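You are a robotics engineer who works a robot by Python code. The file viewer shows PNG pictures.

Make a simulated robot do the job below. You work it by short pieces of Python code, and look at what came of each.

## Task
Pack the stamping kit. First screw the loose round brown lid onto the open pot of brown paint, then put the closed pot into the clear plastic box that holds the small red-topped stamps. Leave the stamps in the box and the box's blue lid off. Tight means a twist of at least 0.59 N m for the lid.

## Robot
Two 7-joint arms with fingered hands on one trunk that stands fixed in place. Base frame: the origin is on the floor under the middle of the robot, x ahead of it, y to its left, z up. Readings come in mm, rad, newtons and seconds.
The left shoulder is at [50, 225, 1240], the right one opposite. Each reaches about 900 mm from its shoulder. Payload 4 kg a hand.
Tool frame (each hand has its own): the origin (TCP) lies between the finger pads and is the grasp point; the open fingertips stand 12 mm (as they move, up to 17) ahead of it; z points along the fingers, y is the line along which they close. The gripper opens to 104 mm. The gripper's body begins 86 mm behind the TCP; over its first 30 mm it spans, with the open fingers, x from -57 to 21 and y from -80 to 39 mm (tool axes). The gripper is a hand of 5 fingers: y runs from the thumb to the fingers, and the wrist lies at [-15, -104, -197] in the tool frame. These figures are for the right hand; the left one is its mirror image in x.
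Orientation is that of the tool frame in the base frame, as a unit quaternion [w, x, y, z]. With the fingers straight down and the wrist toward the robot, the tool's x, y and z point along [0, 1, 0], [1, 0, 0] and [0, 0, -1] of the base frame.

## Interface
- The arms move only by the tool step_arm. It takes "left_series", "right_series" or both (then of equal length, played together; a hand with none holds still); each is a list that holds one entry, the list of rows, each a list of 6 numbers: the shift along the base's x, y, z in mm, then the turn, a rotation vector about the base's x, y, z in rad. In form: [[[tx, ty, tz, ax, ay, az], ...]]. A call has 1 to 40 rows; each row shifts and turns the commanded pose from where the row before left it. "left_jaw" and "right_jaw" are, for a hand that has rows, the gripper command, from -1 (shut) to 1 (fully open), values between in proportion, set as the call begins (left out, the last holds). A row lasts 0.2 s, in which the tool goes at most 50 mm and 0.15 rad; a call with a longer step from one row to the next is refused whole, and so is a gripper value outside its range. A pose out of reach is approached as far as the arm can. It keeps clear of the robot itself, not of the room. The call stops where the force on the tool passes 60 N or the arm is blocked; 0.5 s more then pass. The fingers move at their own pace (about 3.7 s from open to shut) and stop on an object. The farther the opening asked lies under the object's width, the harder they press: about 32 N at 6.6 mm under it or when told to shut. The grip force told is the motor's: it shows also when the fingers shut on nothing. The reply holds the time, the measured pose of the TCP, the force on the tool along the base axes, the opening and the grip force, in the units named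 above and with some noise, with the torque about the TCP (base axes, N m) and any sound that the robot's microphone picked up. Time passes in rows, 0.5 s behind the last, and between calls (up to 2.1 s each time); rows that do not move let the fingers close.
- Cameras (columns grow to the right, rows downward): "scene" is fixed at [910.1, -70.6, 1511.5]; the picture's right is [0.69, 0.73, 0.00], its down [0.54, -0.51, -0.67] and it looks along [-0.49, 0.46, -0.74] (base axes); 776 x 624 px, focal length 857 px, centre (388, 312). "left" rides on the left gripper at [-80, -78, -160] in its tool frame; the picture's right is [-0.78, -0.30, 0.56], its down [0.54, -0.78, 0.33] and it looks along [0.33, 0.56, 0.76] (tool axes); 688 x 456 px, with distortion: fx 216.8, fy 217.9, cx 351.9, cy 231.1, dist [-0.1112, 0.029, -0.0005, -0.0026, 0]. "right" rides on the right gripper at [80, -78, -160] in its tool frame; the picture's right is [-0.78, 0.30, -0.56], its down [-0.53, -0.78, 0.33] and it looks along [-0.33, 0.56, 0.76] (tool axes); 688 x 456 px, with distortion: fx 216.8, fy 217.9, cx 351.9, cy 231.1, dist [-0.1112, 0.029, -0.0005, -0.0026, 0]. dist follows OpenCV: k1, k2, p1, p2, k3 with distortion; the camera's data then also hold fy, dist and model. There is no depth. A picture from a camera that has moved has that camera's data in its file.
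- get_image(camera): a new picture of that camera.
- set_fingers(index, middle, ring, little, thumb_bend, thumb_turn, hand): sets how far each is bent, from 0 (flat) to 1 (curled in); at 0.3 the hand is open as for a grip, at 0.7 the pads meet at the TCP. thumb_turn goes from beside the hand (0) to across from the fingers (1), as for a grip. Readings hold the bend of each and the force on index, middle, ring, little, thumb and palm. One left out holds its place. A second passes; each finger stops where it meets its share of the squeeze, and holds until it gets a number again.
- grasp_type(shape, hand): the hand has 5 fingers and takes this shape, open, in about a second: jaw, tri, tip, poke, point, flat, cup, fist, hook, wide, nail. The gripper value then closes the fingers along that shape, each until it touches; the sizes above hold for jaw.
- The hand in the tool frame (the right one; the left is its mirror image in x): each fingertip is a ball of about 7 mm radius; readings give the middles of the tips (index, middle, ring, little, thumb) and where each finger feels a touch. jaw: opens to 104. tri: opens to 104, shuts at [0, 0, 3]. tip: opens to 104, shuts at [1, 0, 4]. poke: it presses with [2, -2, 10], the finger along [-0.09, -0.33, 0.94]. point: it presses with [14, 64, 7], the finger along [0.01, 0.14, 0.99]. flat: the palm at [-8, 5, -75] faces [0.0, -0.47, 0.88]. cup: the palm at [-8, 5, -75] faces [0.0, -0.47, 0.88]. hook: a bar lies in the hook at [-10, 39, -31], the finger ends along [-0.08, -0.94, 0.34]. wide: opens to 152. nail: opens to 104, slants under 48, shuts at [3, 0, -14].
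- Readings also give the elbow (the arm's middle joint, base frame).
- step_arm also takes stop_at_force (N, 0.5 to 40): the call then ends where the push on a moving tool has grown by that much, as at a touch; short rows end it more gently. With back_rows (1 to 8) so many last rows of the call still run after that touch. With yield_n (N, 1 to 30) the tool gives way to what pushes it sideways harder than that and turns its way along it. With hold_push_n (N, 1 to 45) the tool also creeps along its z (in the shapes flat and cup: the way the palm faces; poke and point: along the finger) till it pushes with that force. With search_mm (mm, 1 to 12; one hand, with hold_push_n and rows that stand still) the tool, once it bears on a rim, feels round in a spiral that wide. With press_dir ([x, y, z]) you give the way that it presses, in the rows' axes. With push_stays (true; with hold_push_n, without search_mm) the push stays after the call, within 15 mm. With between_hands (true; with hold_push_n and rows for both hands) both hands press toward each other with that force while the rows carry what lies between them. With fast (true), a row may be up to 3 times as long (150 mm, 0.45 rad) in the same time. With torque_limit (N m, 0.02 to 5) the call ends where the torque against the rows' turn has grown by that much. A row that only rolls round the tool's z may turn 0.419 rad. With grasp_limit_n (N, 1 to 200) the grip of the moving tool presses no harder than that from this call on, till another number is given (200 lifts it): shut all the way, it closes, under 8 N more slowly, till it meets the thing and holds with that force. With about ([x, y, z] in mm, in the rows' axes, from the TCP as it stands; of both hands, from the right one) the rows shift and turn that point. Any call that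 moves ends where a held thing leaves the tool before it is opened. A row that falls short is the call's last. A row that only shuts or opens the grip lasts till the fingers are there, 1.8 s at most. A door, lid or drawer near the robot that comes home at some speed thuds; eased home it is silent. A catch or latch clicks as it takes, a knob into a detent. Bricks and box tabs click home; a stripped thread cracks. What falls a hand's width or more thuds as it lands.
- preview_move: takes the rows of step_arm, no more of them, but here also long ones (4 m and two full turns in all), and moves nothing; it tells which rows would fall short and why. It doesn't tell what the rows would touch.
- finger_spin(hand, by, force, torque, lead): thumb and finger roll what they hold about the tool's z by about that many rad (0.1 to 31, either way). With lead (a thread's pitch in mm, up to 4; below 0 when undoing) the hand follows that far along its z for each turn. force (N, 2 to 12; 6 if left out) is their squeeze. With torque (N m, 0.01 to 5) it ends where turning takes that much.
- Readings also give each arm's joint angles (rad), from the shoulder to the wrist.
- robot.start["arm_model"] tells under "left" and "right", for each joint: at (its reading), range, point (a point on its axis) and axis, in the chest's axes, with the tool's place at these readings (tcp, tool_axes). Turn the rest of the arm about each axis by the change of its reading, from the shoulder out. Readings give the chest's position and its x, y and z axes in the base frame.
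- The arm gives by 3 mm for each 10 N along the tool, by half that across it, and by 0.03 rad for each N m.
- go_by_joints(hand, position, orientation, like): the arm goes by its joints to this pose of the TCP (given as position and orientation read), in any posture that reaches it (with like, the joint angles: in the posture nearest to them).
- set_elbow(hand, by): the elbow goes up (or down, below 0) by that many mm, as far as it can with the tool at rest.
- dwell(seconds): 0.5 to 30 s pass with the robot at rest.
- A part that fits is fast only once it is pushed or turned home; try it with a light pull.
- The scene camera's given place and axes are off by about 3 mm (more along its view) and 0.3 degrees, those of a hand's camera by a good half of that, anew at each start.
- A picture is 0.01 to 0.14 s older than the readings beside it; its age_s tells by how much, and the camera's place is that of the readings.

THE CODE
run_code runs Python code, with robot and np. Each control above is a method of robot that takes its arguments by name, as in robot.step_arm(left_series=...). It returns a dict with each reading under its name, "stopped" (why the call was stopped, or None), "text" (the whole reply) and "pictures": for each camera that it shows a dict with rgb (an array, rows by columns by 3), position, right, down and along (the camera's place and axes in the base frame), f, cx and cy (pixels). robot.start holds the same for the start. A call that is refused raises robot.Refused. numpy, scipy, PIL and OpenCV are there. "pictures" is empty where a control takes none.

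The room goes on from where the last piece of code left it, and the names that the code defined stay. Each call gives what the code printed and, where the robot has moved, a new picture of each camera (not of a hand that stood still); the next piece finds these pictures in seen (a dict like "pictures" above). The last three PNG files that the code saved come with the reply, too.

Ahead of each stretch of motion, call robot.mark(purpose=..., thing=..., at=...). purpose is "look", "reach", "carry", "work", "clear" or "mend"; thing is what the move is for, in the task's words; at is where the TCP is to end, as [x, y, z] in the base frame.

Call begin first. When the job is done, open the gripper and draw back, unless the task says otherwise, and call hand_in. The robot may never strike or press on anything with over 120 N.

Request:
begin()

```text
The code runs in /workdir/runs/start0.
t: 0.0
left_position: [438.8, 464.5, 1015.0]
left_orientation: [0.0, 0.527, 0.85, 0.0]
left_contact_force: [-1.5, -0.2, 0.0]
left_wrist_torque: [-0.01, -0.02, 0.02]
left_width: 103.5
left_gripper_force: 0.1
left_shape: jaw
left_bend: [0.3, 0.3, 0.3, 0.3, 0.3, 0.97]
left_finger forces: [0.0, 0.0, 0.0, 0.0, 0.1, 0.1]
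left_fingertips: [[-5.9, 57.9, 3.9], [10.4, 59.1, 4.1], [28.3, 60.5, -0.1], [43.3, 56.5, -19.1], [0.0, -58.9, 1.8]]
left_joint angles: [-0.033, 1.004, 0.319, 2.159, 0.73, -1.614, 0.709]
left_elbow: [62.3, 523.2, 1054.6]
right_position: [523.6, 0.6, 1044.7]
right_orientation: [0.0, 0.527, 0.85, 0.0]
right_contact_force: [-0.3, 1.0, -0.2]
right_wrist_torque: [0.02, -0.02, -0.01]
right_width: 103.6
right_gripper_force: 0.0
right_shape: jaw
right_bend: [0.3, 0.3, 0.3, 0.3, 0.3, 0.97]
right_finger forces: [0.0, 0.0, 0.0, 0.0, 0.0, 0.0]
right_fingertips: [[5.9, 57.4, 3.2], [-11.2, 59.0, 3.5], [-28.5, 59.1, 0.1], [-43.3, 57.3, -18.8], [0.0, -59.4, 1.7]]
right_joint angles: [1.131, 0.415, -1.052, 1.93, 0.796, -1.559, 0.782]
right_elbow: [350.6, -350.9, 1110.6]
chest position: [0.7, 0.3, 1239.5]
chest axes: [[1.0, 0.0, 0.0], [0.0, 1.0, 0.0], [0.0, 0.0, 1.0]]
at 0 s; pictures: scene, right, left
```

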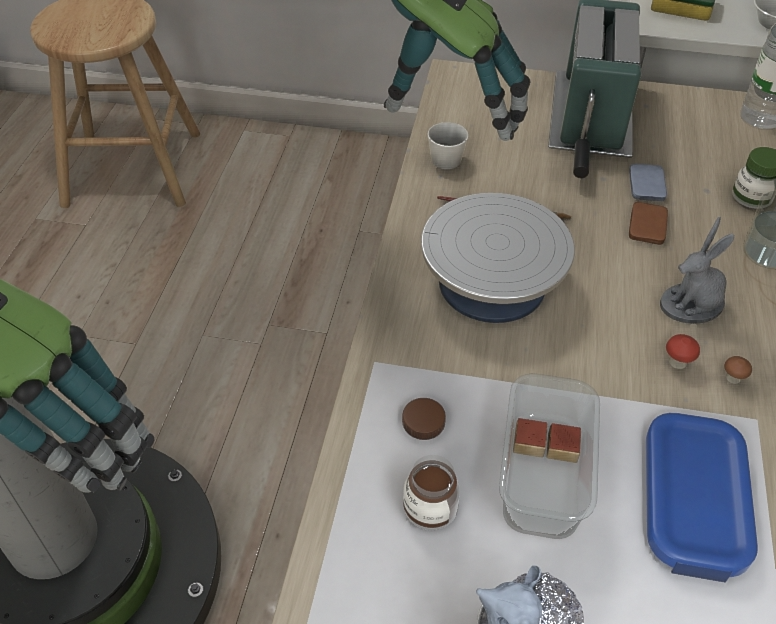

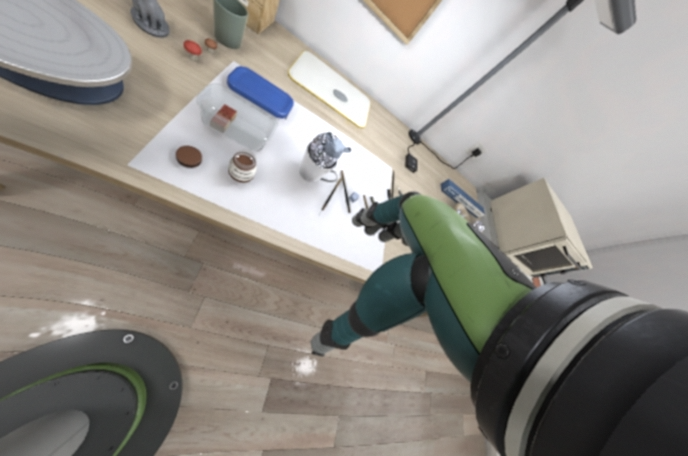

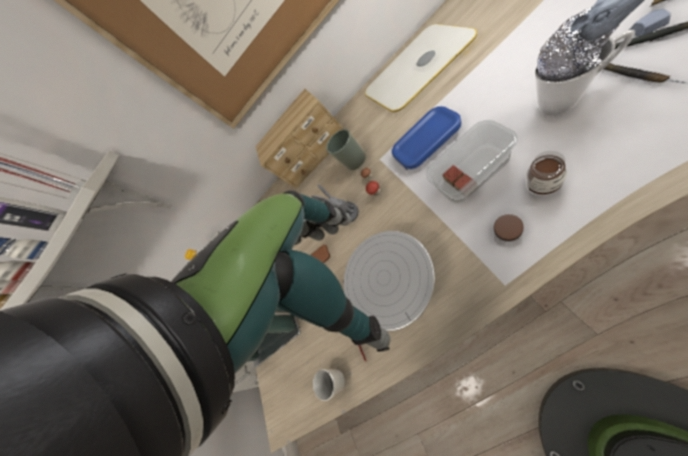

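```python
from PIL import Image
import cv2
S=robot.start
print(S.keys())
for k,p in S['pictures'].items():
    print(k,{a:b for a,b in p.items() if a!='rgb'})
print(S['arm_model'])
def crop(p,box,s,name):
    im=Image.fromarray(np.asarray(p['rgb']).astype(np.uint8)).crop(box)
    im=im.resize((im.width*s,im.height*s),Image.BICUBIC); im.save(name)
crop(S['pictures']['scene'],(380,360,620,570),5,'a.png')
crop(S['pictures']['left'],(410,90,610,260),6,'b.png')
crop(S['pictures']['right'],(160,50,360,200),6,'c.png')
```

```text
dict_keys(['stopped', 'text', 't', 'left_position', 'left_orientation', 'left_contact_force', 'left_wrist_torque', 'left_width', 'left_gripper_force', 'left_shape', 'left_bend', 'left_finger forces', 'left_fingertips', 'left_joint angles', 'left_elbow', 'right_position', 'right_orientation', 'right_contact_force', 'right_wrist_torque', 'right_width', 'right_gripper_force', 'right_shape', 'right_bend', 'right_finger forces', 'right_fingertips', 'right_joint angles', 'right_elbow', 'chest position', 'chest axes', 'pictures', 'arm_model'])
scene {'position': array([ 910.1,  -70.6, 1511.5]), 'right': array([0.688 , 0.7257, 0.    ]), 'down': array([ 0.5378, -0.5099, -0.6714]), 'along': array([-0.4872,  0.4619, -0.7411]), 'f': 857.2, 'cx': 388.0, 'cy': 312.0, 'age_s': 0.054}
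right {'position': array([ 419.6,   37.7, 1204.9]), 'right': array([ 0.6089, -0.5657,  0.5562]), 'down': array([-0.4604, -0.823 , -0.3329]), 'along': array([ 0.646 , -0.0533, -0.7615]), 'f': 216.8, 'cx': 351.9, 'cy': 231.1, 'fy': 217.9, 'dist': array([-0.1112,  0.029 , -0.0005, -0.0026,  0.    ]), 'model': 'radial', 'age_s': 0.036}
left {'position': array([ 405. ,  358.1, 1175.4]), 'right': array([ 0.079 , -0.8271, -0.5565]), 'down': array([-0.9336,  0.1344, -0.3324]), 'along': array([ 0.3497,  0.5458, -0.7615]), 'f': 216.8, 'cx': 351.9, 'cy': 231.1, 'fy': 217.9, 'dist': array([-0.1112,  0.029 , -0.0005, -0.0026,  0.    ]), 'model': 'radial', 'age_s': 0.025}
{'left': {'at': [-0.03334, 1.00287, 0.31887, 2.1588, 0.72972, -1.61513, 0.7093], 'range': [[-1.15192, 2.96706], [-0.40143, 2.56563], [-2.56563, 2.56563], [0.03491, 2.51327], [-2.86234, 2.86234], [-2.00713, 2.00713], [-3.00197, 3.00197]], 'point': [[50.0, 155.0, 0.0], [50.0, 225.0, 0.0], [48.1, 313.5, -56.4], [62.9, 523.4, -183.5], [158.4, 504.8, -137.9], [339.5, 431.3, -27.6], [369.2, 445.9, -71.6]], 'axis': [[0.0, -1.0, 0.0], [0.9994, 0.0, -0.0334], [0.0179, -0.843, 0.5376], [0.2866, -0.5107, -0.8106], [-0.8069, 0.3274, -0.4916], [-0.1307, -0.9106, -0.392], [-0.5397, -0.2663, 0.7986]], 'slides': [False, False, False, False, False, False, False], 'tcp': [439.8, 464.1, -224.9], 'tool_axes': [[-0.4425, 0.8968, 0.0], [0.8968, 0.4425, 0.0], [0.0, 0.0, -1.0]]}, 'right': {'at': [1.13185, 0.41504, -1.05296, 1.92981, 0.79639, -1.55806, 0.78226], 'range': [[-1.15192, 2.96706], [-0.40143, 2.56563], [-2.56563, 2.56563], [0.03491, 2.51327], [-2.86234, 2.86234], [-2.00713, 2.00713], [-3.00197, 3.00197]], 'point': [[50.0, -155.0, 0.0], [50.0, -225.0, 0.0], [137.0, -267.3, -40.8], [350.5, -350.2, -130.1], [391.1, -258.6, -91.3], [436.6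, -59.8, 2.2], [466.3, -45.1, -41.7]], 'axis': [[0.0, -1.0, 0.0], [-0.425, 0.0, -0.9052], [0.8283, -0.4032, -0.3889], [0.1886, -0.453, 0.8713], [0.2029, 0.8861, 0.4168], [0.8187, -0.387, 0.4242], [0.5397, 0.2664, -0.7986]], 'slides': [False, False, False, False, False, False, False], 'tcp': [523.7, -0.1, -195.0], 'tool_axes': [[-0.4425, 0.8967, 0.0001], [0.8967, 0.4425, 0.0], [0.0, 0.0001, -1.0]]}}
at 0 s; pictures: a.png, b.png, c.png
```

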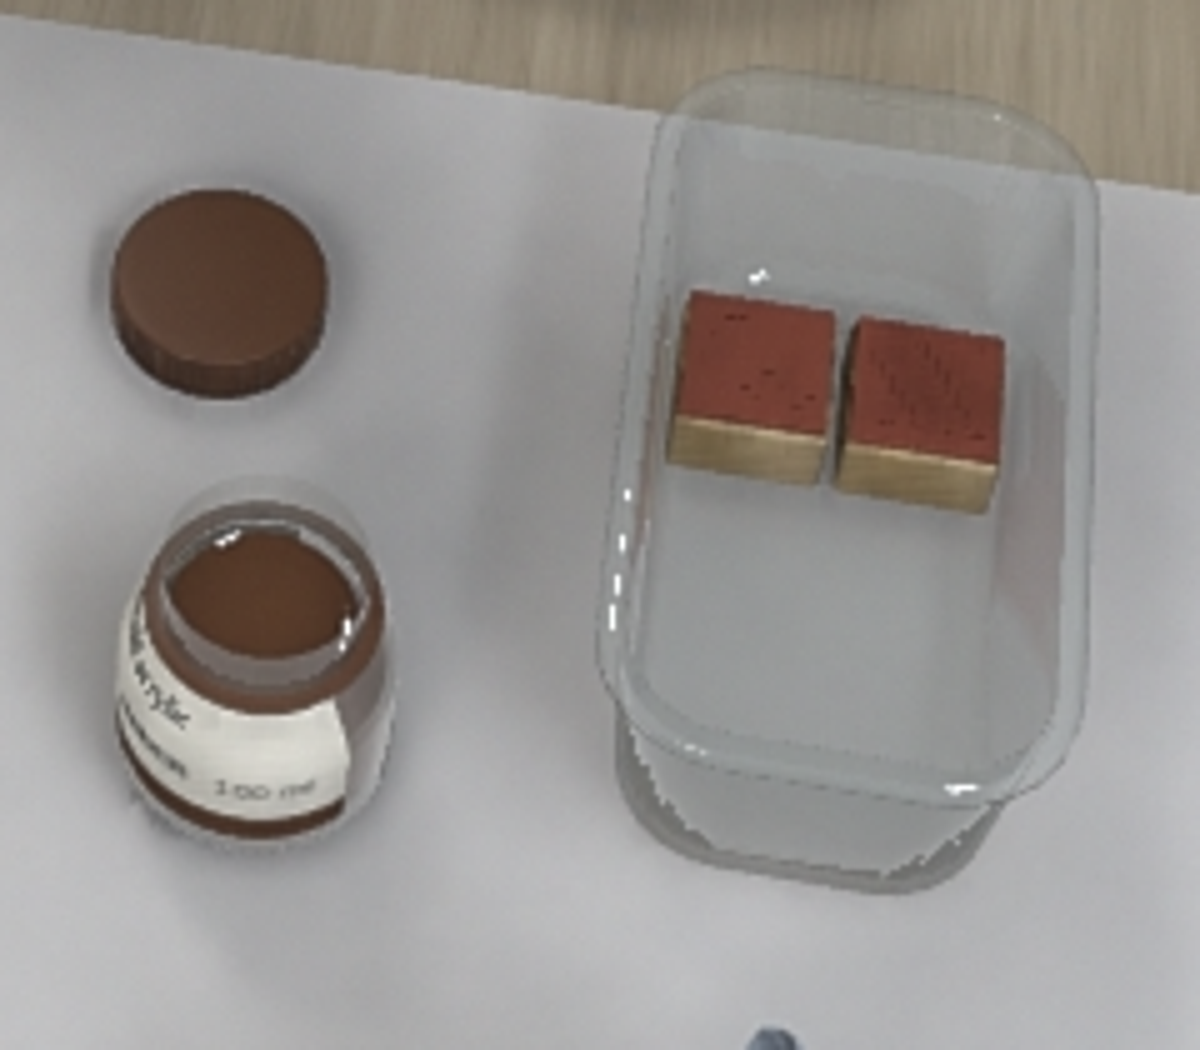

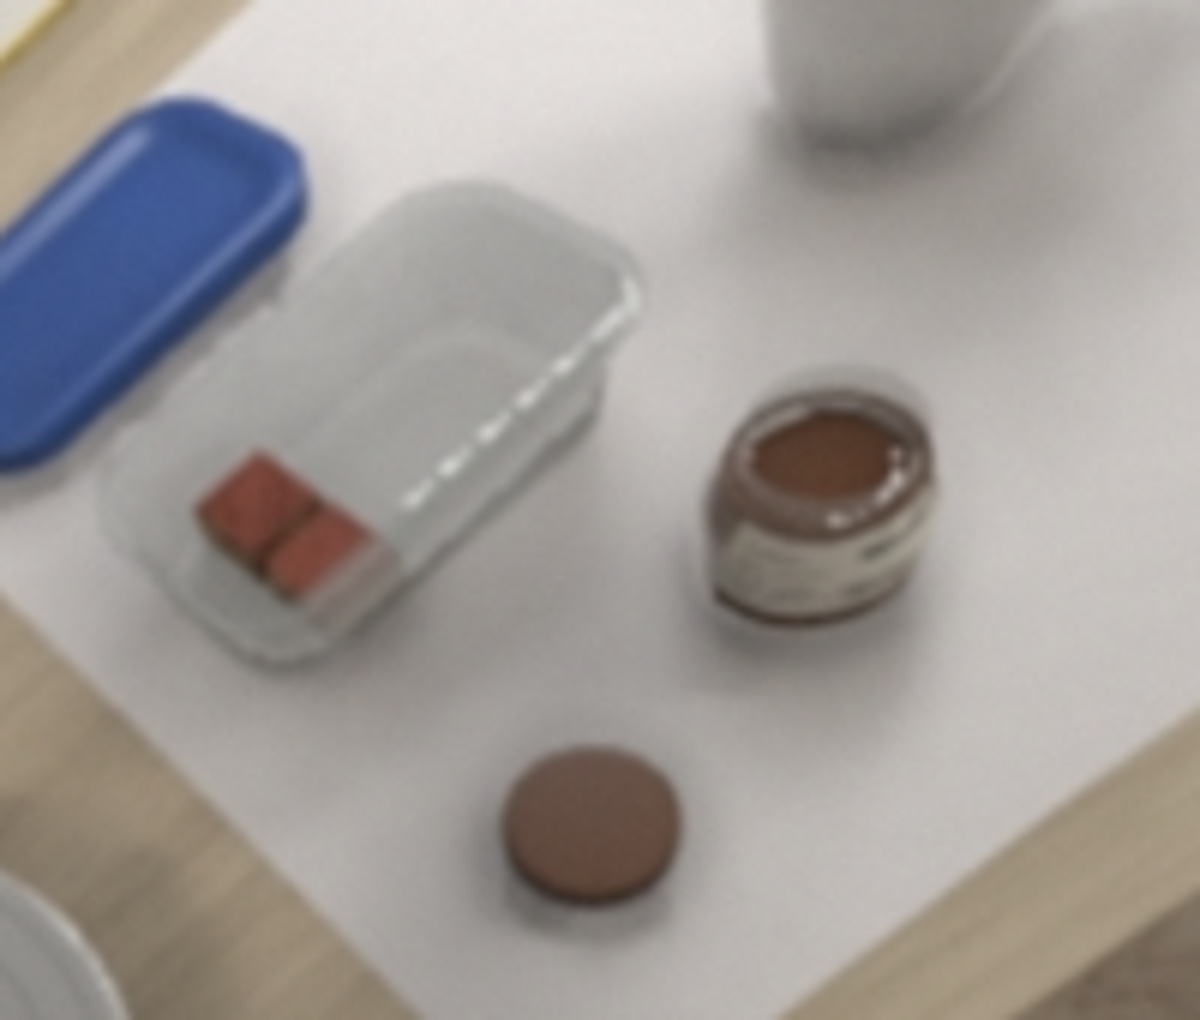

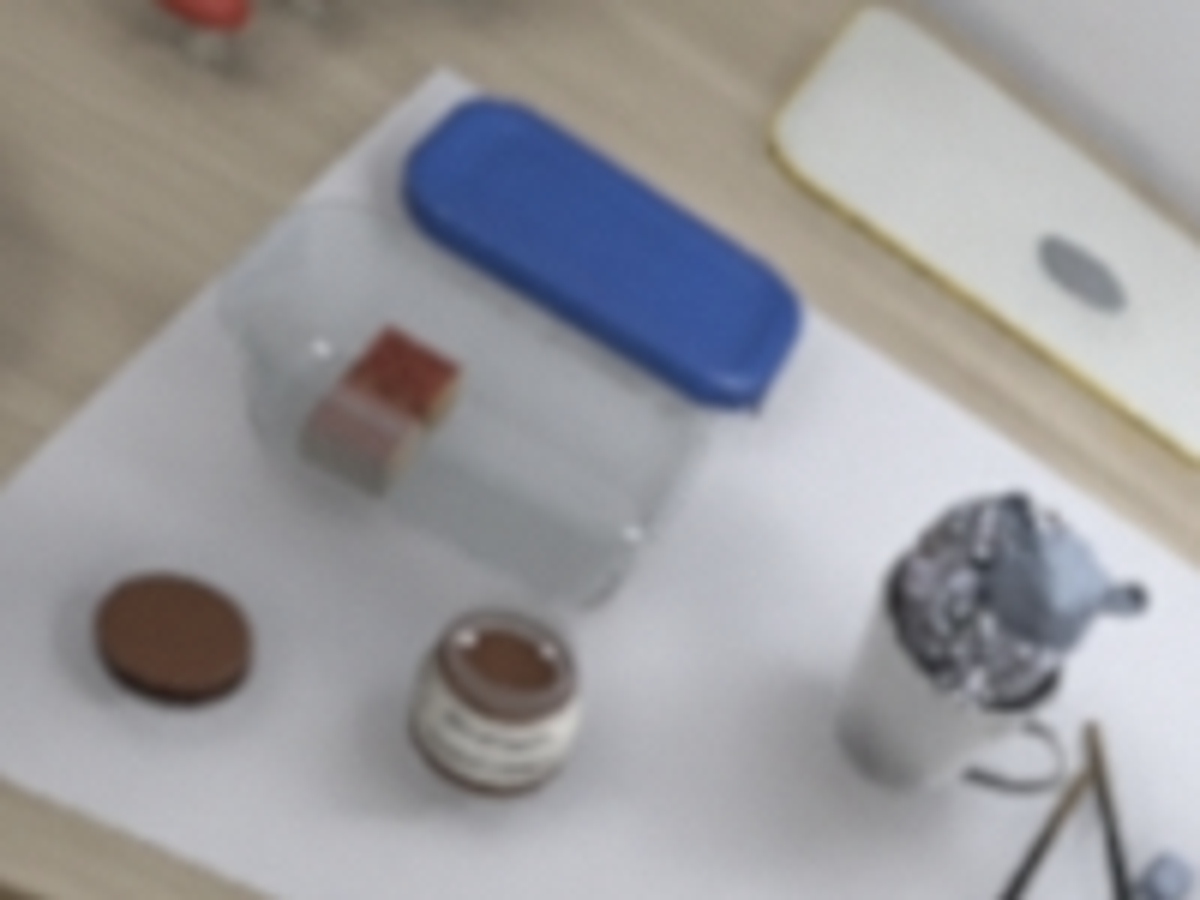

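```python
from scipy.spatial.transform import Rotation as Rot
from scipy.optimize import least_squares
np.set_printoptions(precision=3,suppress=True,linewidth=160)
def Kof(p): return np.array([[p['f'],0,p['cx']],[0,p.get('fy',p['f']),p['cy']],[0,0,1.]])
def ray(p,uv):
    d=np.array(p.get('dist',np.zeros(5)),float)
    x=cv2.undistortPointsIter(np.array([[uv]],float),Kof(p),d,None,None,(3,100,1e-9))[0,0]
    v=x[0]*p['right']+x[1]*p['down']+p['along']
    return np.array(p['position'],float),v/np.linalg.norm(v)
def proj(p,P):
    P=np.atleast_2d(np.array(P,float))-p['position']
    C=np.c_[P@p['right'],P@p['down'],P@p['along']]
    d=np.array(p.get('dist',np.zeros(5)),float)
    return cv2.projectPoints(C,np.zeros(3),np.zeros(3),Kof(p),d)[0][:,0]
def tri(obs):
    A=np.zeros((3,3));b=np.zeros(3);R=[]
    for p,uv in obs:
        o,v=ray(p,uv);M=np.eye(3)-np.outer(v,v);A+=M;b+=M@o;R.append((o,M))
    X=np.linalg.solve(A,b)
    return X,[round(float(np.linalg.norm(M@(X-o))),1) for o,M in R]
def onz(p,uv,z):
    o,v=ray(p,uv);return o+v*(z-o[2])/v[2]
P0=S['pictures'];sc,le,ri=P0['scene'],P0['left'],P0['right']
A=lambda x,y:(380+x/5-.5,360+y/5-.5)
B=lambda x,y:(410+x/6-.5,90+y/6-.5)
C=lambda x,y:(160+x/6-.5,50+y/6-.5)
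print('lid top',tri([(sc,A(221,277)),(le,B(592,820)),(ri,C(174,632))]))
print('pot rim',tri([(sc,A(266,580)),(le,B(840,442)),(ri,C(508,650))]))
print('stamp corner',tri([(sc,A(1004,338)),(le,B(196,510)),(ri,C(392,327))]))
print('stamp corner',tri([(sc,A(997,463)),(le,B(262,450)),(ri,C(461,367))]))
print('paper corner',tri([(sc,(374,363)),(le,(506,285)),(ri,(128,164))]))
print('paper corner2',tri([(sc,(757,419)),(le,(380,159)),(ri,(233.5,61))]))
print('mushroom',tri([(sc,(683,347)),(le,(372,187)),(ri,(192,47))]))
```

```text
lid top (array([553.206, 323.988, 765.465]), [3.3, 2.7, 1.1])
pot rim (array([628.922, 256.811, 811.508]), [3.0, 1.7, 2.5])
stamp corner (array([680.751, 423.43 , 777.218]), [2.6, 2.3, 0.9])
stamp corner (array([697.839, 399.836, 776.752]), [3.4, 2.2, 1.3])
paper corner (array([458.229, 340.395, 754.336]), [3.8, 1.8, 2.2])
paper corner2 (array([796.558, 584.438, 754.081]), [2.0, 1.6, 0.6])
mushroom (array([692.796, 589.12 , 781.193]), [2.4, 2.0, 0.5])
at 0 s; pictures: none, as the robot has not moved
```

```python
def avg(cam,n=6):
    L=[]
    for i in range(n):
        r=robot.get_image(camera=cam);p=r['pictures'][cam];L.append(np.asarray(p['rgb'],float))
    p=dict(p);p['rgb']=np.mean(L,0);return p
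r=robot.get_image(camera='scene');print(r['text'])
sc=avg('scene');le=avg('left');ri=avg('right')
print(le['position'],ri['position'],robot.get_image(camera='scene')['text'])
crop(sc,(390,385,475,540),8,'a.png')
crop(le,(515,140,580,205),14,'b.png')
crop(ri,(280,110,420,240),7,'c.png')
```

```text
taken
[ 405.   358.1 1175.4] [ 419.6   37.7 1204.9] taken
at 0 s; pictures: a.png, b.png, c.png
```

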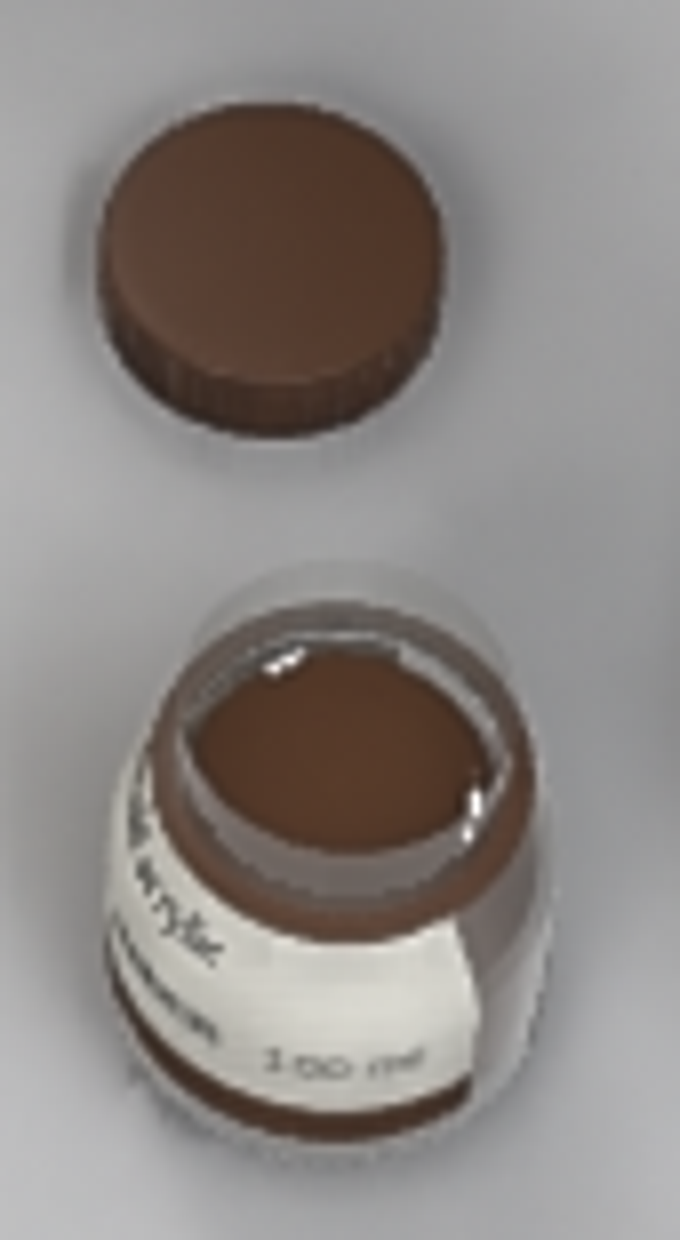

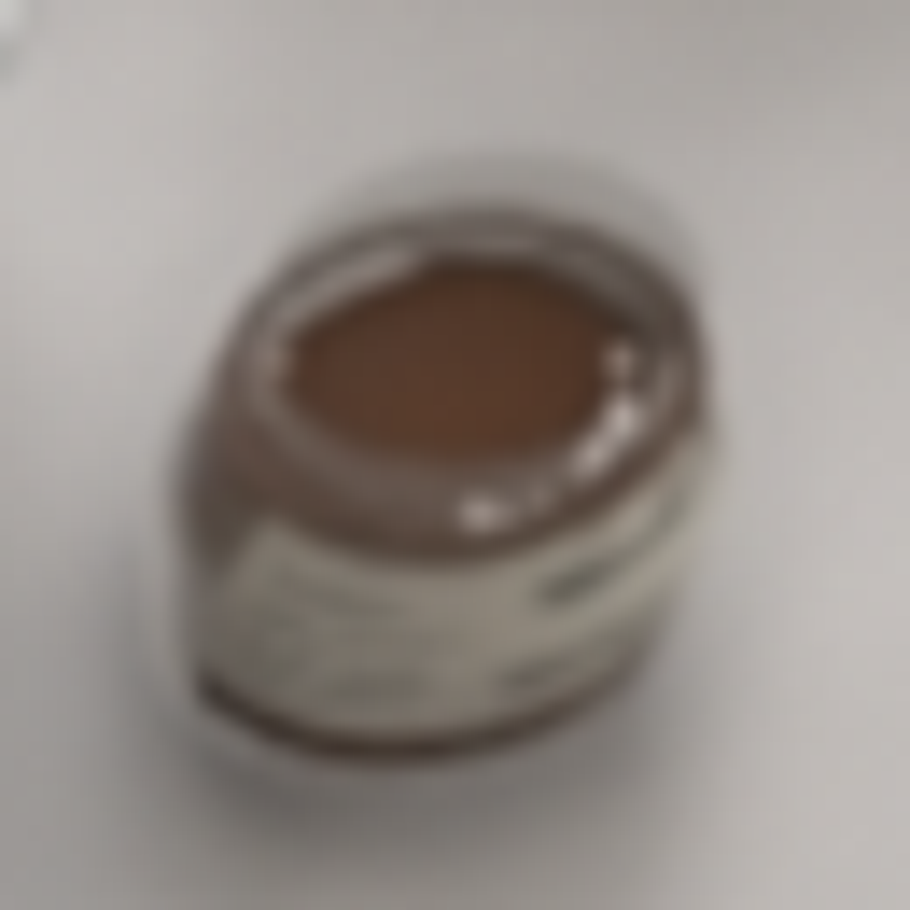

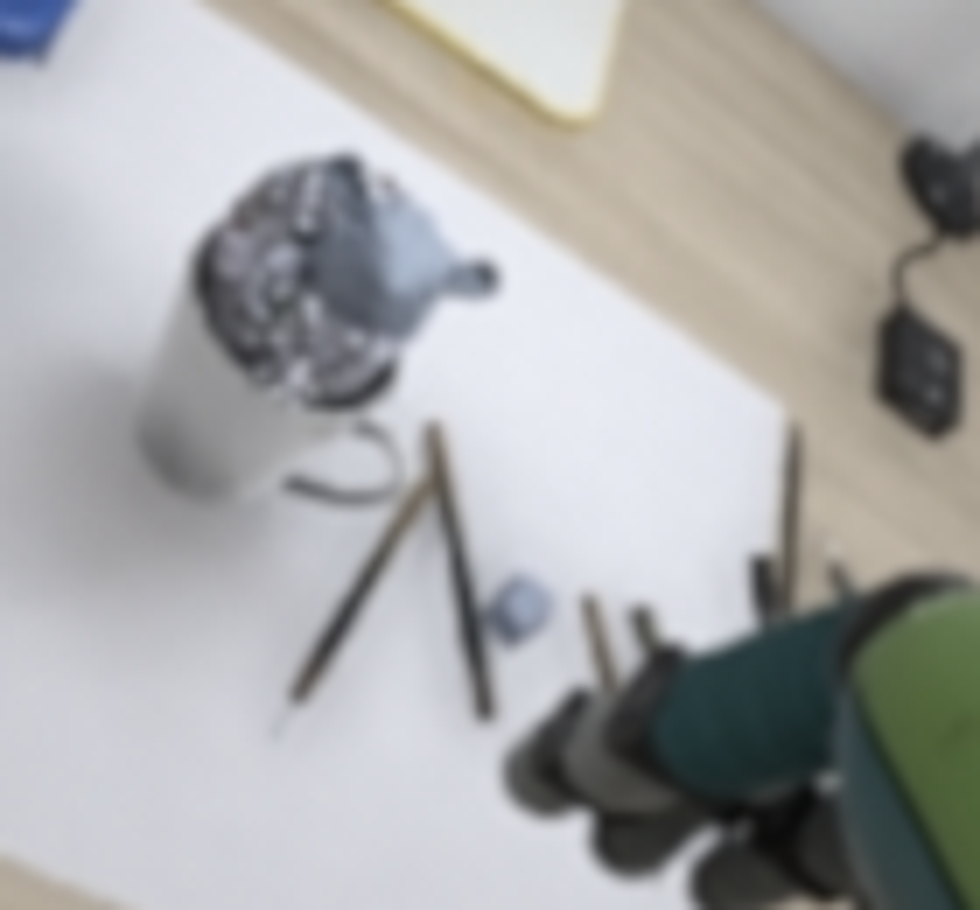

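```python
from PIL import ImageDraw
def top(p,z,name,x0=350,x1=1000,y0=-100,y1=650,s=1.3):
    W=int((y1-y0)*s);H=int((x1-x0)*s)
    u,v=np.meshgrid(np.arange(W),np.arange(H))
    P=np.c_[x1-v.ravel()/s,y1-u.ravel()/s,np.full(W*H,z)]
    uv=proj(p,P).reshape(H,W,2).astype(np.float32)
    im=cv2.remap(np.asarray(p['rgb']).astype(np.uint8),uv[...,0],uv[...,1],cv2.INTER_CUBIC)
    im=Image.fromarray(im);d=ImageDraw.Draw(im)
    for x in range(x0,x1+1,50):
        d.line([0,(x1-x)*s,W,(x1-x)*s],fill=(0,160,0));d.text((2,(x1-x)*s),str(x),fill=(255,0,0))
    for y in range(y0,y1+1,50):
        d.line([(y1-y)*s,0,(y1-y)*s,H],fill=(0,160,0));d.text(((y1-y)*s,12),str(y),fill=(255,0,0))
    im.save(name)
top(sc,753,'a.png');top(le,753,'b.png');top(ri,753,'c.png')
print('sculpt ear',tri([(sc,(534,568)),(ri,(280+490/7,110+275/7))]),tri([(sc,(534,568)),(ri,(280+345/7,110+160/7))]))
print('sculpt ear2',tri([(sc,(478,591)),(ri,(280+490/7,110+275/7))]),tri([(sc,(478,591)),(ri,(280+345/7,110+160/7))]))
```

```text
sculpt ear (array([782.106, 174.154, 929.974]), [20.7, 20.7]) (array([775.145, 209.531, 905.633]), [1.3, 1.3])
sculpt ear2 (array([765.926, 151.644, 934.185]), [1.5, 1.5]) (array([756.749, 181.994, 915.811]), [20.3, 20.3])
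at 0 s; pictures: a.png, b.png, c.png
```

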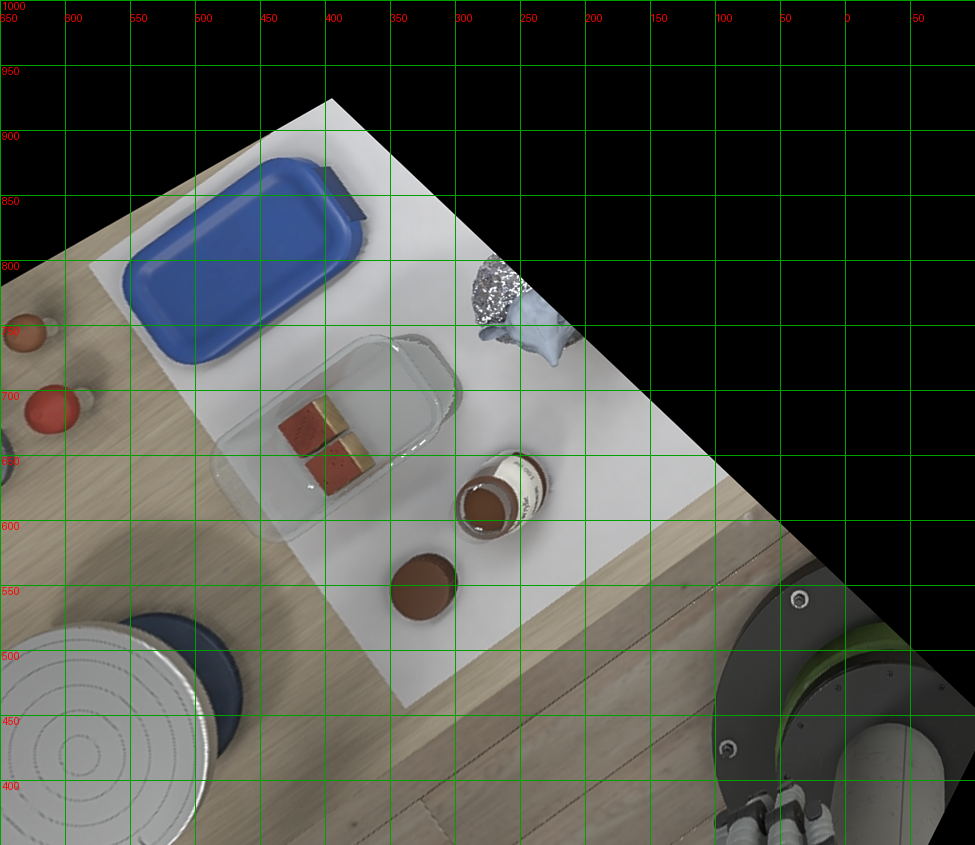

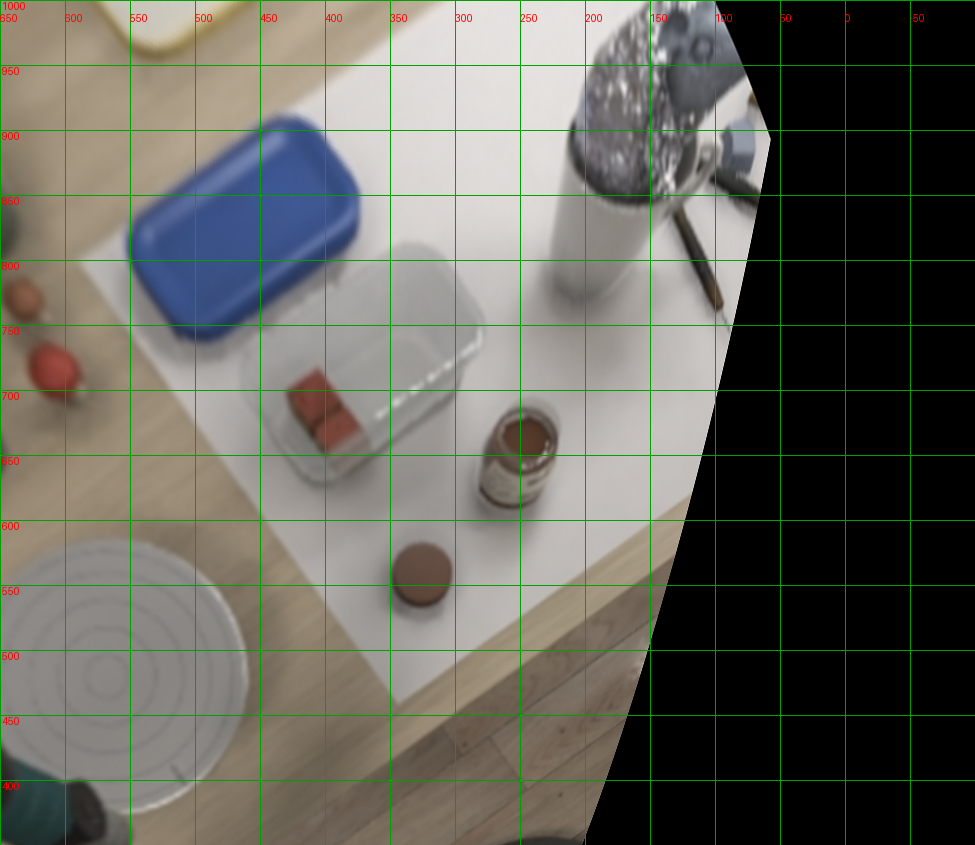

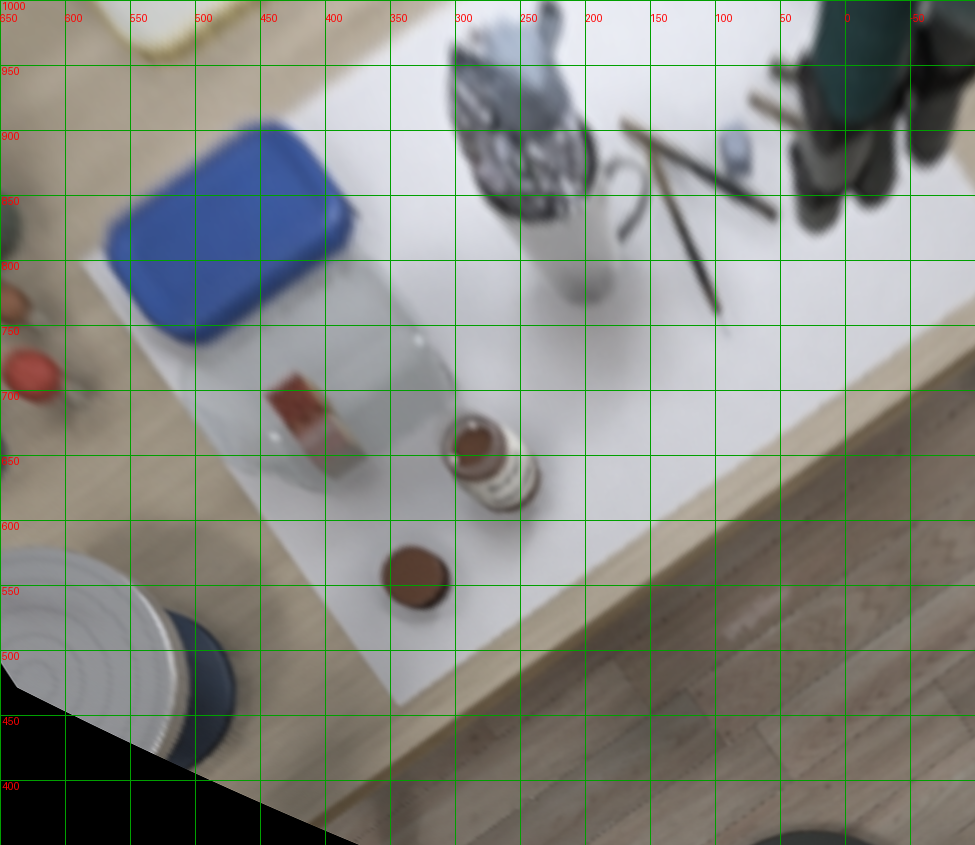

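```python
AM=S['arm_model'];CH=np.array([0,0,1240.])
def fk(h,q,allp=False):
    m=AM[h];R=np.eye(3);t=np.zeros(3);pts=[]
    for i in range(7):
        a=np.array(m['axis'][i]);a=a/np.linalg.norm(a);p=np.array(m['point'][i])
        pts.append(R@p+t+CH)
        Ri=Rot.from_rotvec(a*(q[i]-m['at'][i])).as_matrix()
        t=R@(p-Ri@p)+t;R=R@Ri
    P=R@np.array(m['tcp'])+t+CH;RR=R@np.array(m['tool_axes']).T
    return (P,RR,np.array(pts)) if allp else (P,RR)
def ik(h,P,R,q0=None,w=0.3):
    m=AM[h];rg=np.array(m['range']);q0=np.array(m['at'] if q0 is None else q0)
    q0=np.clip(q0,rg[:,0]+1e-3,rg[:,1]-1e-3)
    def f(q):
        p,r=fk(h,q);return np.r_[p-P,200*Rot.from_matrix(r@R.T).as_rotvec(),w*(q-q0)]
    s=least_squares(f,q0,bounds=(rg[:,0],rg[:,1]));return s.x,np.linalg.norm(s.fun[:6])
def Rdown(az):  # az: azimuth of tool y (deg)
    a=np.radians(az);y=np.array([np.cos(a),np.sin(a),0]);z=np.array([0,0,-1.]);return np.c_[np.cross(y,z),y,z]
def Rside(az,tilt,roll=0):
    a,t=np.radians([az,tilt]);f=np.array([np.cos(a),np.sin(a),0]);z=f*np.cos(t)-np.array([0,0,np.sin(t)]);y=np.array([np.sin(a),-np.cos(a),0])
    return Rot.from_rotvec(-f*np.radians(roll)).as_matrix()@np.c_[np.cross(y,z),y,z]
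def q2R(q): return Rot.from_quat([q[1],q[2],q[3],q[0]]).as_matrix()
def R2q(R): x=Rot.from_matrix(R).as_quat();return [x[3],x[0],x[1],x[2]]
for tilt in (15,20,25,30,35):
    for az in (55,65,75,85):
        q,e=ik('right',np.array([629,257,785.]),Rside(az,tilt));print(tilt,az,q,round(e,1))
q=None
for az in range(120,-141,-20):
    q,e=ik('left',np.array([629,257,815.]),Rdown(az),q);print(az,q,round(e,1),fk('left',q,True)[2][3])
# pot profile overlay
def circ(c,r,z,n=72):
    a=np.linspace(0,2*np.pi,n);return np.c_[c[0]+r*np.cos(a),c[1]+r*np.sin(a),np.full(n,z)]
def over(p,box,s,name,curves=(),pts=(),gain=1):
    im=Image.fromarray(np.clip(np.asarray(p['rgb'],float)*gain,0,255).astype(np.uint8)).crop(box)
    im=im.resize((im.width*s,im.height*s),Image.BICUBIC);d=ImageDraw.Draw(im)
    T=lambda P:[tuple(x) for x in (proj(p,P)+.5-np.array(box[:2]))*s]
    cols=[(255,0,0),(0,255,0),(0,120,255),(255,255,0),(255,0,255),(0,255,255)]
    for i,c in enumerate(curves): d.line(T(c),fill=cols[i%6])
    if len(pts):
        for i,(u,v) in enumerate(T(pts)): d.ellipse([u-3,v-3,u+3,v+3],fill=cols[i%6])
    im.save(name)
D=lambda x,y:(390+x/8-.5,385+y/8-.5)
def fitc(p,uvs,z):
    X=np.array([onz(p,u,z)[:2] for u in uvs])
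    s=least_squares(lambda c:np.linalg.norm(X-c[:2],axis=1)-c[2],np.r_[X.mean(0),20]);return s.x,np.abs(s.fun).max()
print('lid top',fitc(sc,[D(275,100),D(105,240),D(445,245),D(272,382),D(150,145),D(400,148),D(160,345),D(390,345)],765.5))
print('lid bot',fitc(sc,[D(272,439),D(100,300),D(440,310),D(160,403),D(385,403)],753))
print('pot rim',fitc(sc,[D(345,558),D(178,715),D(515,720),D(230,598),D(465,602)],813))
print('pot label top',fitc(sc,[D(345,943),D(152,800),D(455,920),D(220,895)],790))
print('pot base',fitc(sc,[D(335,1165),D(180,1115),D(500,1095),D(110,1010)],753))
```

```text
15 55 [ 0.505 -0.401 -0.753  0.646 -1.388 -0.469  3.002] 26.2
15 65 [ 0.49  -0.4   -0.583  0.65  -1.57  -0.219  3.002] 22.0
15 75 [ 0.725 -0.38  -1.065  0.269  0.806  0.349  1.187] 0.0
15 85 [ 0.818 -0.395 -1.346  0.118  0.511  0.424  1.752] 5.8
20 55 [ 0.561 -0.401 -0.866  0.587 -1.278 -0.526  3.002] 14.1
20 65 [ 0.531 -0.401 -0.645  0.594 -1.532 -0.26   3.002] 9.2
20 75 [ 0.646 -0.349 -0.817  0.455  0.865  0.167  0.802] 0.0
20 85 [ 0.833 -0.344 -1.432  0.241  0.661  0.304  1.636] 0.0
25 55 [ 0.646 -0.401 -1.075  0.521 -1.051 -0.604  3.002] 3.8
25 65 [ 0.666 -0.332 -1.095  0.559 -1.067 -0.416  3.002] 0.0
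25 75 [ 0.572 -0.401 -0.513  0.552 -1.221 -0.032  2.507] 0.1
25 85 [ 0.82  -0.272 -1.341  0.426  0.855  0.129  1.294] 0.0
30 55 [ 0.799 -0.386 -1.522  0.512 -0.543 -0.72   3.002] 0.0
30 65 [ 0.732 -0.305 -1.267  0.609 -0.703 -0.501  2.799] 0.0
30 75 [ 0.567 -0.401 -0.532  0.61  -0.436 -0.145  1.682] 0.0
30 85 [ 0.729 -0.289 -0.949  0.516  0.868 -0.064  0.82 ] 0.0
35 55 [ 0.803 -0.391 -1.453  0.534 -0.448 -0.743  2.806] 0.0
35 65 [ 0.725 -0.318 -1.192  0.633 -0.559 -0.54   2.536] 0.0
35 75 [ 0.578 -0.401 -0.568  0.643 -0.381 -0.261  1.611] 0.0
35 85 [ 0.682 -0.328 -0.742  0.571  0.45  -0.2    0.96 ] 0.0
120 [ 0.95   0.003 -0.37   0.59  -0.201 -1.928  2.218] 0.0 [ 345.54   218.67  1051.595]
100 [ 0.813  0.09  -0.49   0.9   -0.188 -1.904  1.943] 0.0 [ 315.965  247.025 1012.716]
80 [ 0.721  0.194 -0.578  1.131 -0.139 -1.809  1.696] 0.0 [290.773 281.584 991.591]
60 [ 0.656  0.307 -0.635  1.307 -0.054 -1.663  1.46 ] 0.0 [268.4   319.316 982.539]
40 [ 0.612  0.422 -0.67   1.428  0.07  -1.478  1.216] 0.0 [249.234 357.137 983.63 ]
20 [ 0.594  0.533 -0.695  1.488  0.245 -1.268  0.938] 0.0 [235.1   391.761 993.406]
0 [ 0.607  0.626 -0.725  1.484  0.492 -1.064  0.588] 0.0 [ 228.572  419.253 1009.223]
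-20 [ 0.645  0.677 -0.749  1.415  0.819 -0.931  0.115] 0.0 [ 230.875  433.673 1024.083]
-40 [ 0.688  0.661 -0.723  1.287  1.152 -0.959 -0.448] 0.0 [ 242.049  429.494 1029.811]
-60 [ 0.759  0.6   -0.695  1.104  1.371 -1.124 -0.955] 0.0 [ 264.898  412.047 1035.764]
-80 [ 0.872  0.513 -0.71   0.866  1.469 -1.335 -1.384] 0.0 [ 298.063  385.37  1051.25 ]
-100 [ 1.023  0.386 -0.764  0.538  1.473 -1.537 -1.807] 0.0 [ 338.694  344.063 1080.752]
-120 [ 1.191  0.209 -0.815  0.117  1.366 -1.659 -2.274] 7.8 [ 375.919  283.201 1124.807]
-140 [ 1.206  0.167 -0.838  0.117  1.231 -1.745 -2.544] 20.5 [ 379.497  268.347 1128.496]
lid top (array([552.016, 321.191,  22.602]), np.float64(0.2904742120499648))
lid bot (array([552.08 , 320.747,  22.745]), np.float64(0.11299777697828972))
pot rim (array([627.536, 255.459,  19.857]), np.float64(0.21349266374113185))
pot label top (array([624.193, 260.794,  24.651]), np.float64(0.1631838264643548))
pot base (array([627.533, 254.786,  27.504]), np.float64(0.13608012289504856))
at 0 s; pictures: none, as the robot has not moved
```

```python
def show(r,hs=('left','right')):
    print('t',r['t'],'stopped',r['stopped'])
    for l in r['text'].split('\n'):
        if l.startswith('chest') or l.startswith('t:'): continue
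        if l.startswith('left_') and 'left' not in hs: continue
        if l.startswith('right_') and 'right' not in hs: continue
        print(l)
robot.mark(purpose='reach',thing='round brown lid',at=[553,323,765])
r=robot.grasp_type(shape='tri',hand='left')
show(r,('left',))
sc1=avg('scene',3)
crop(sc1,(360,0,560,160),5,'a.png')
crop(sc1,(0,270,180,510),4,'b.png')
```

```text
t 0.9 stopped None
left_position: [438.8, 464.5, 1015.1]
left_orientation: [0.0, 0.527, 0.85, 0.0]
left_contact_force: [0.6, 0.0, -0.2]
left_wrist_torque: [0.01, -0.02, 0.01]
left_width: 102.1
left_gripper_force: 0.1
left_shape: tri
left_bend: [0.31, 0.3, 0.92, 0.92, 0.3, 0.97]
left_finger forces: [0.1, 0.0, 0.1, 0.1, 0.1, 0.0]
left_fingertips: [[-9.1, 57.7, 2.8], [9.6, 58.6, 3.9], [25.0, -7.7, -49.7], [37.5, -8.9, -56.5], [0.0, -58.9, 1.8]]
left_joint angles: [-0.033, 1.004, 0.319, 2.159, 0.73, -1.614, 0.71]
left_elbow: [62.3, 523.2, 1054.6]
at 1 s; pictures: scene, a.png, b.png
```

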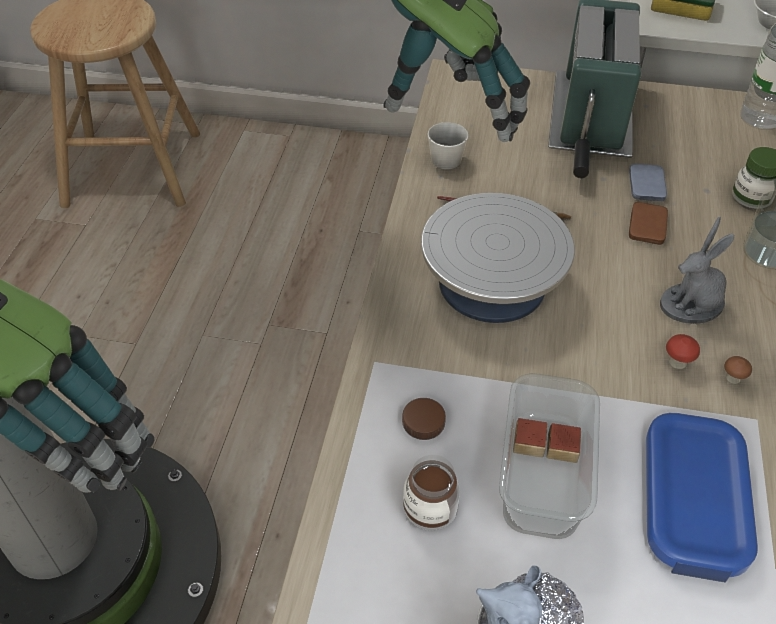

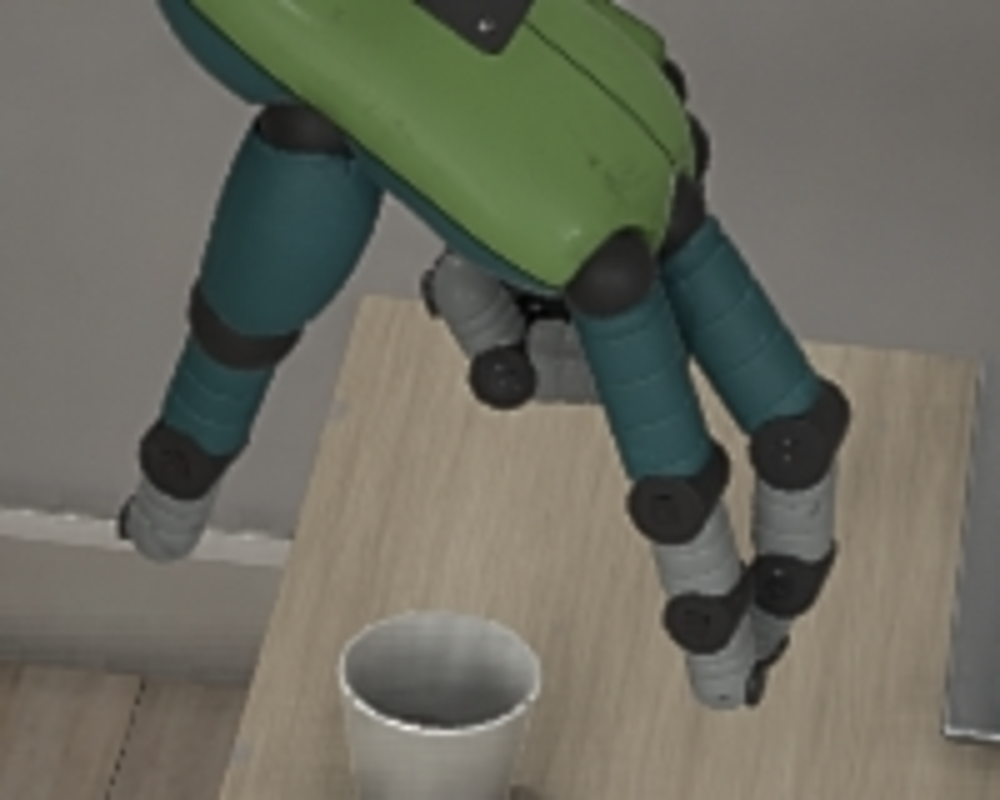

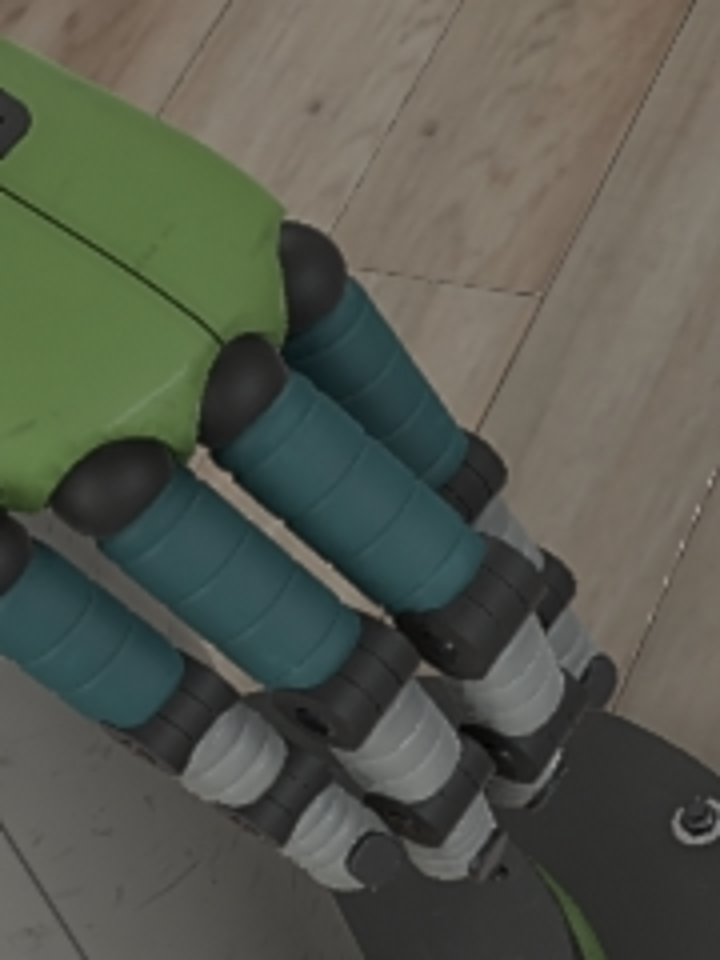

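```python
ST={'r':r}
def pose(h): r=ST['r'];return np.array(r[h+'_position'],float),q2R(r[h+'_orientation'])
def jaw(w): return float(np.clip(w/52-1,-1,1))
def rows(h,P,R=None,via=None,v=35,w=0.11,n=None,start=None):
    p0,R0=pose(h) if start is None else start;P=np.array(P,float);R=R0 if R is None else R
    rv=Rot.from_matrix(R@R0.T).as_rotvec()
    cp=[p0]+([np.array(x,float) for x in via] if via is not None else [])+[P]
    def bez(t):
        c=np.array(cp)
        while len(c)>1: c=c[:-1]*(1-t)+c[1:]*t
        return c[0]
    L=sum(np.linalg.norm(bez(t+.02)-bez(t)) for t in np.arange(0,.99,.02))
    if n is None: n=int(max(2,np.ceil(1.4*L/v),np.ceil(1.4*np.linalg.norm(rv)/w)))
    t=np.linspace(0,1,n+1);s=.25*t+.75*(3*t**2-2*t**3)
    return [[float(x) for x in np.r_[bez(s[i+1])-bez(s[i]),rv*(s[i+1]-s[i])]] for i in range(n)]
def step(**k):
    r=robot.step_arm(**k);ST['r']=r;return r
rw=rows('left',[553,323,805],Rdown(45),via=[[545,333,930]])
print(len(rw),robot.preview_move(left_series=[rw])['text'])
robot.mark(purpose='reach',thing='round brown lid',at=[553,323,765])
r=step(left_series=[rw],left_jaw=jaw(66));show(r,('left',))
sc2=avg('scene',4);le2=avg('left',4);ri2=avg('right',4);r2=r
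```

```text
12 every row is in reach
left fingertips at the last pose, as now bent (base frame): [[602.0, 357.0, 802.0], [590.0, 371.0, 801.0], [531.0, 335.0, 855.0], [522.0, 343.0, 861.0], [512.0, 281.0, 803.0]]
t 3.8 stopped None
left_position: [555.0, 323.3, 805.4]
left_orientation: [0.0, 0.385, 0.923, 0.0]
left_contact_force: [-0.5, -0.4, 0.0]
left_wrist_torque: [-0.01, 0.04, 0.01]
left_width: 64.6
left_gripper_force: 0.2
left_shape: tri
left_bend: [0.45, 0.45, 0.95, 0.96, 0.45, 0.99]
left_finger forces: [0.0, 0.1, 0.1, 0.0, 0.0, 0.0]
left_fingertips: [[-8.2, 40.8, 4.0], [9.3, 39.1, 3.8], [25.5, -6.4, -56.2], [36.9, -8.3, -61.7], [0.1, -41.3, 3.9]]
left_joint angles: [0.347, 0.529, -0.457, 1.679, 0.023, -1.525, 1.196]
left_elbow: [169.1, 393.5, 952.2]
left joints allow a turn about the tool's z of: [4.014, -2.618]
at 4 s; pictures: scene, left
```

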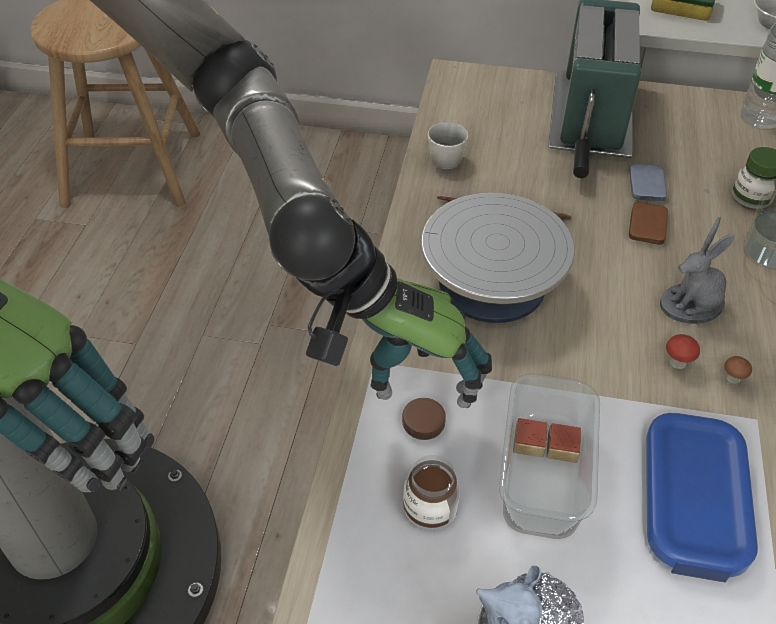

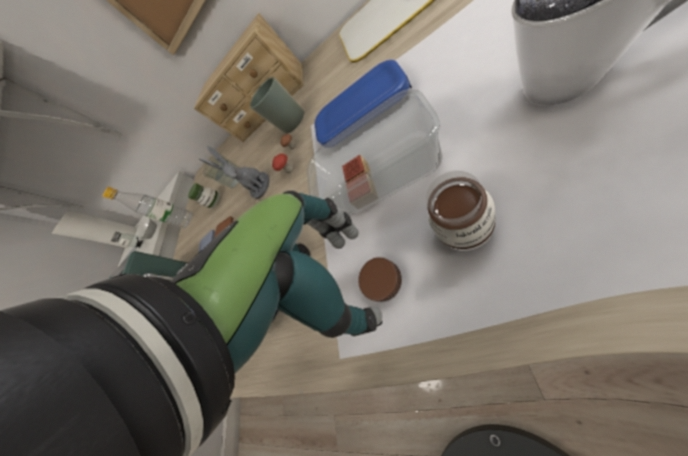

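```python
print(le2['position'],seen['left']['position'])
def tips(r,h): return np.array(r[h+'_position'])+np.array(r[h+'_fingertips'])@q2R(r[h+'_orientation']).T
over(le2,(300,160,510,350),5,'a.png',pts=tips(r2,'left'),gain=1.3)
over(le2,(415,160,505,260),11,'b.png',gain=1.3)
over(sc2,(290,290,510,450),5,'c.png',pts=np.r_[tips(r2,'left'),[le2['position']]],gain=1.3)
```

```text
[556.5 211.3 966.3] [556.5 211.3 966.3]
at 4 s; pictures: a.png, b.png, c.png
```

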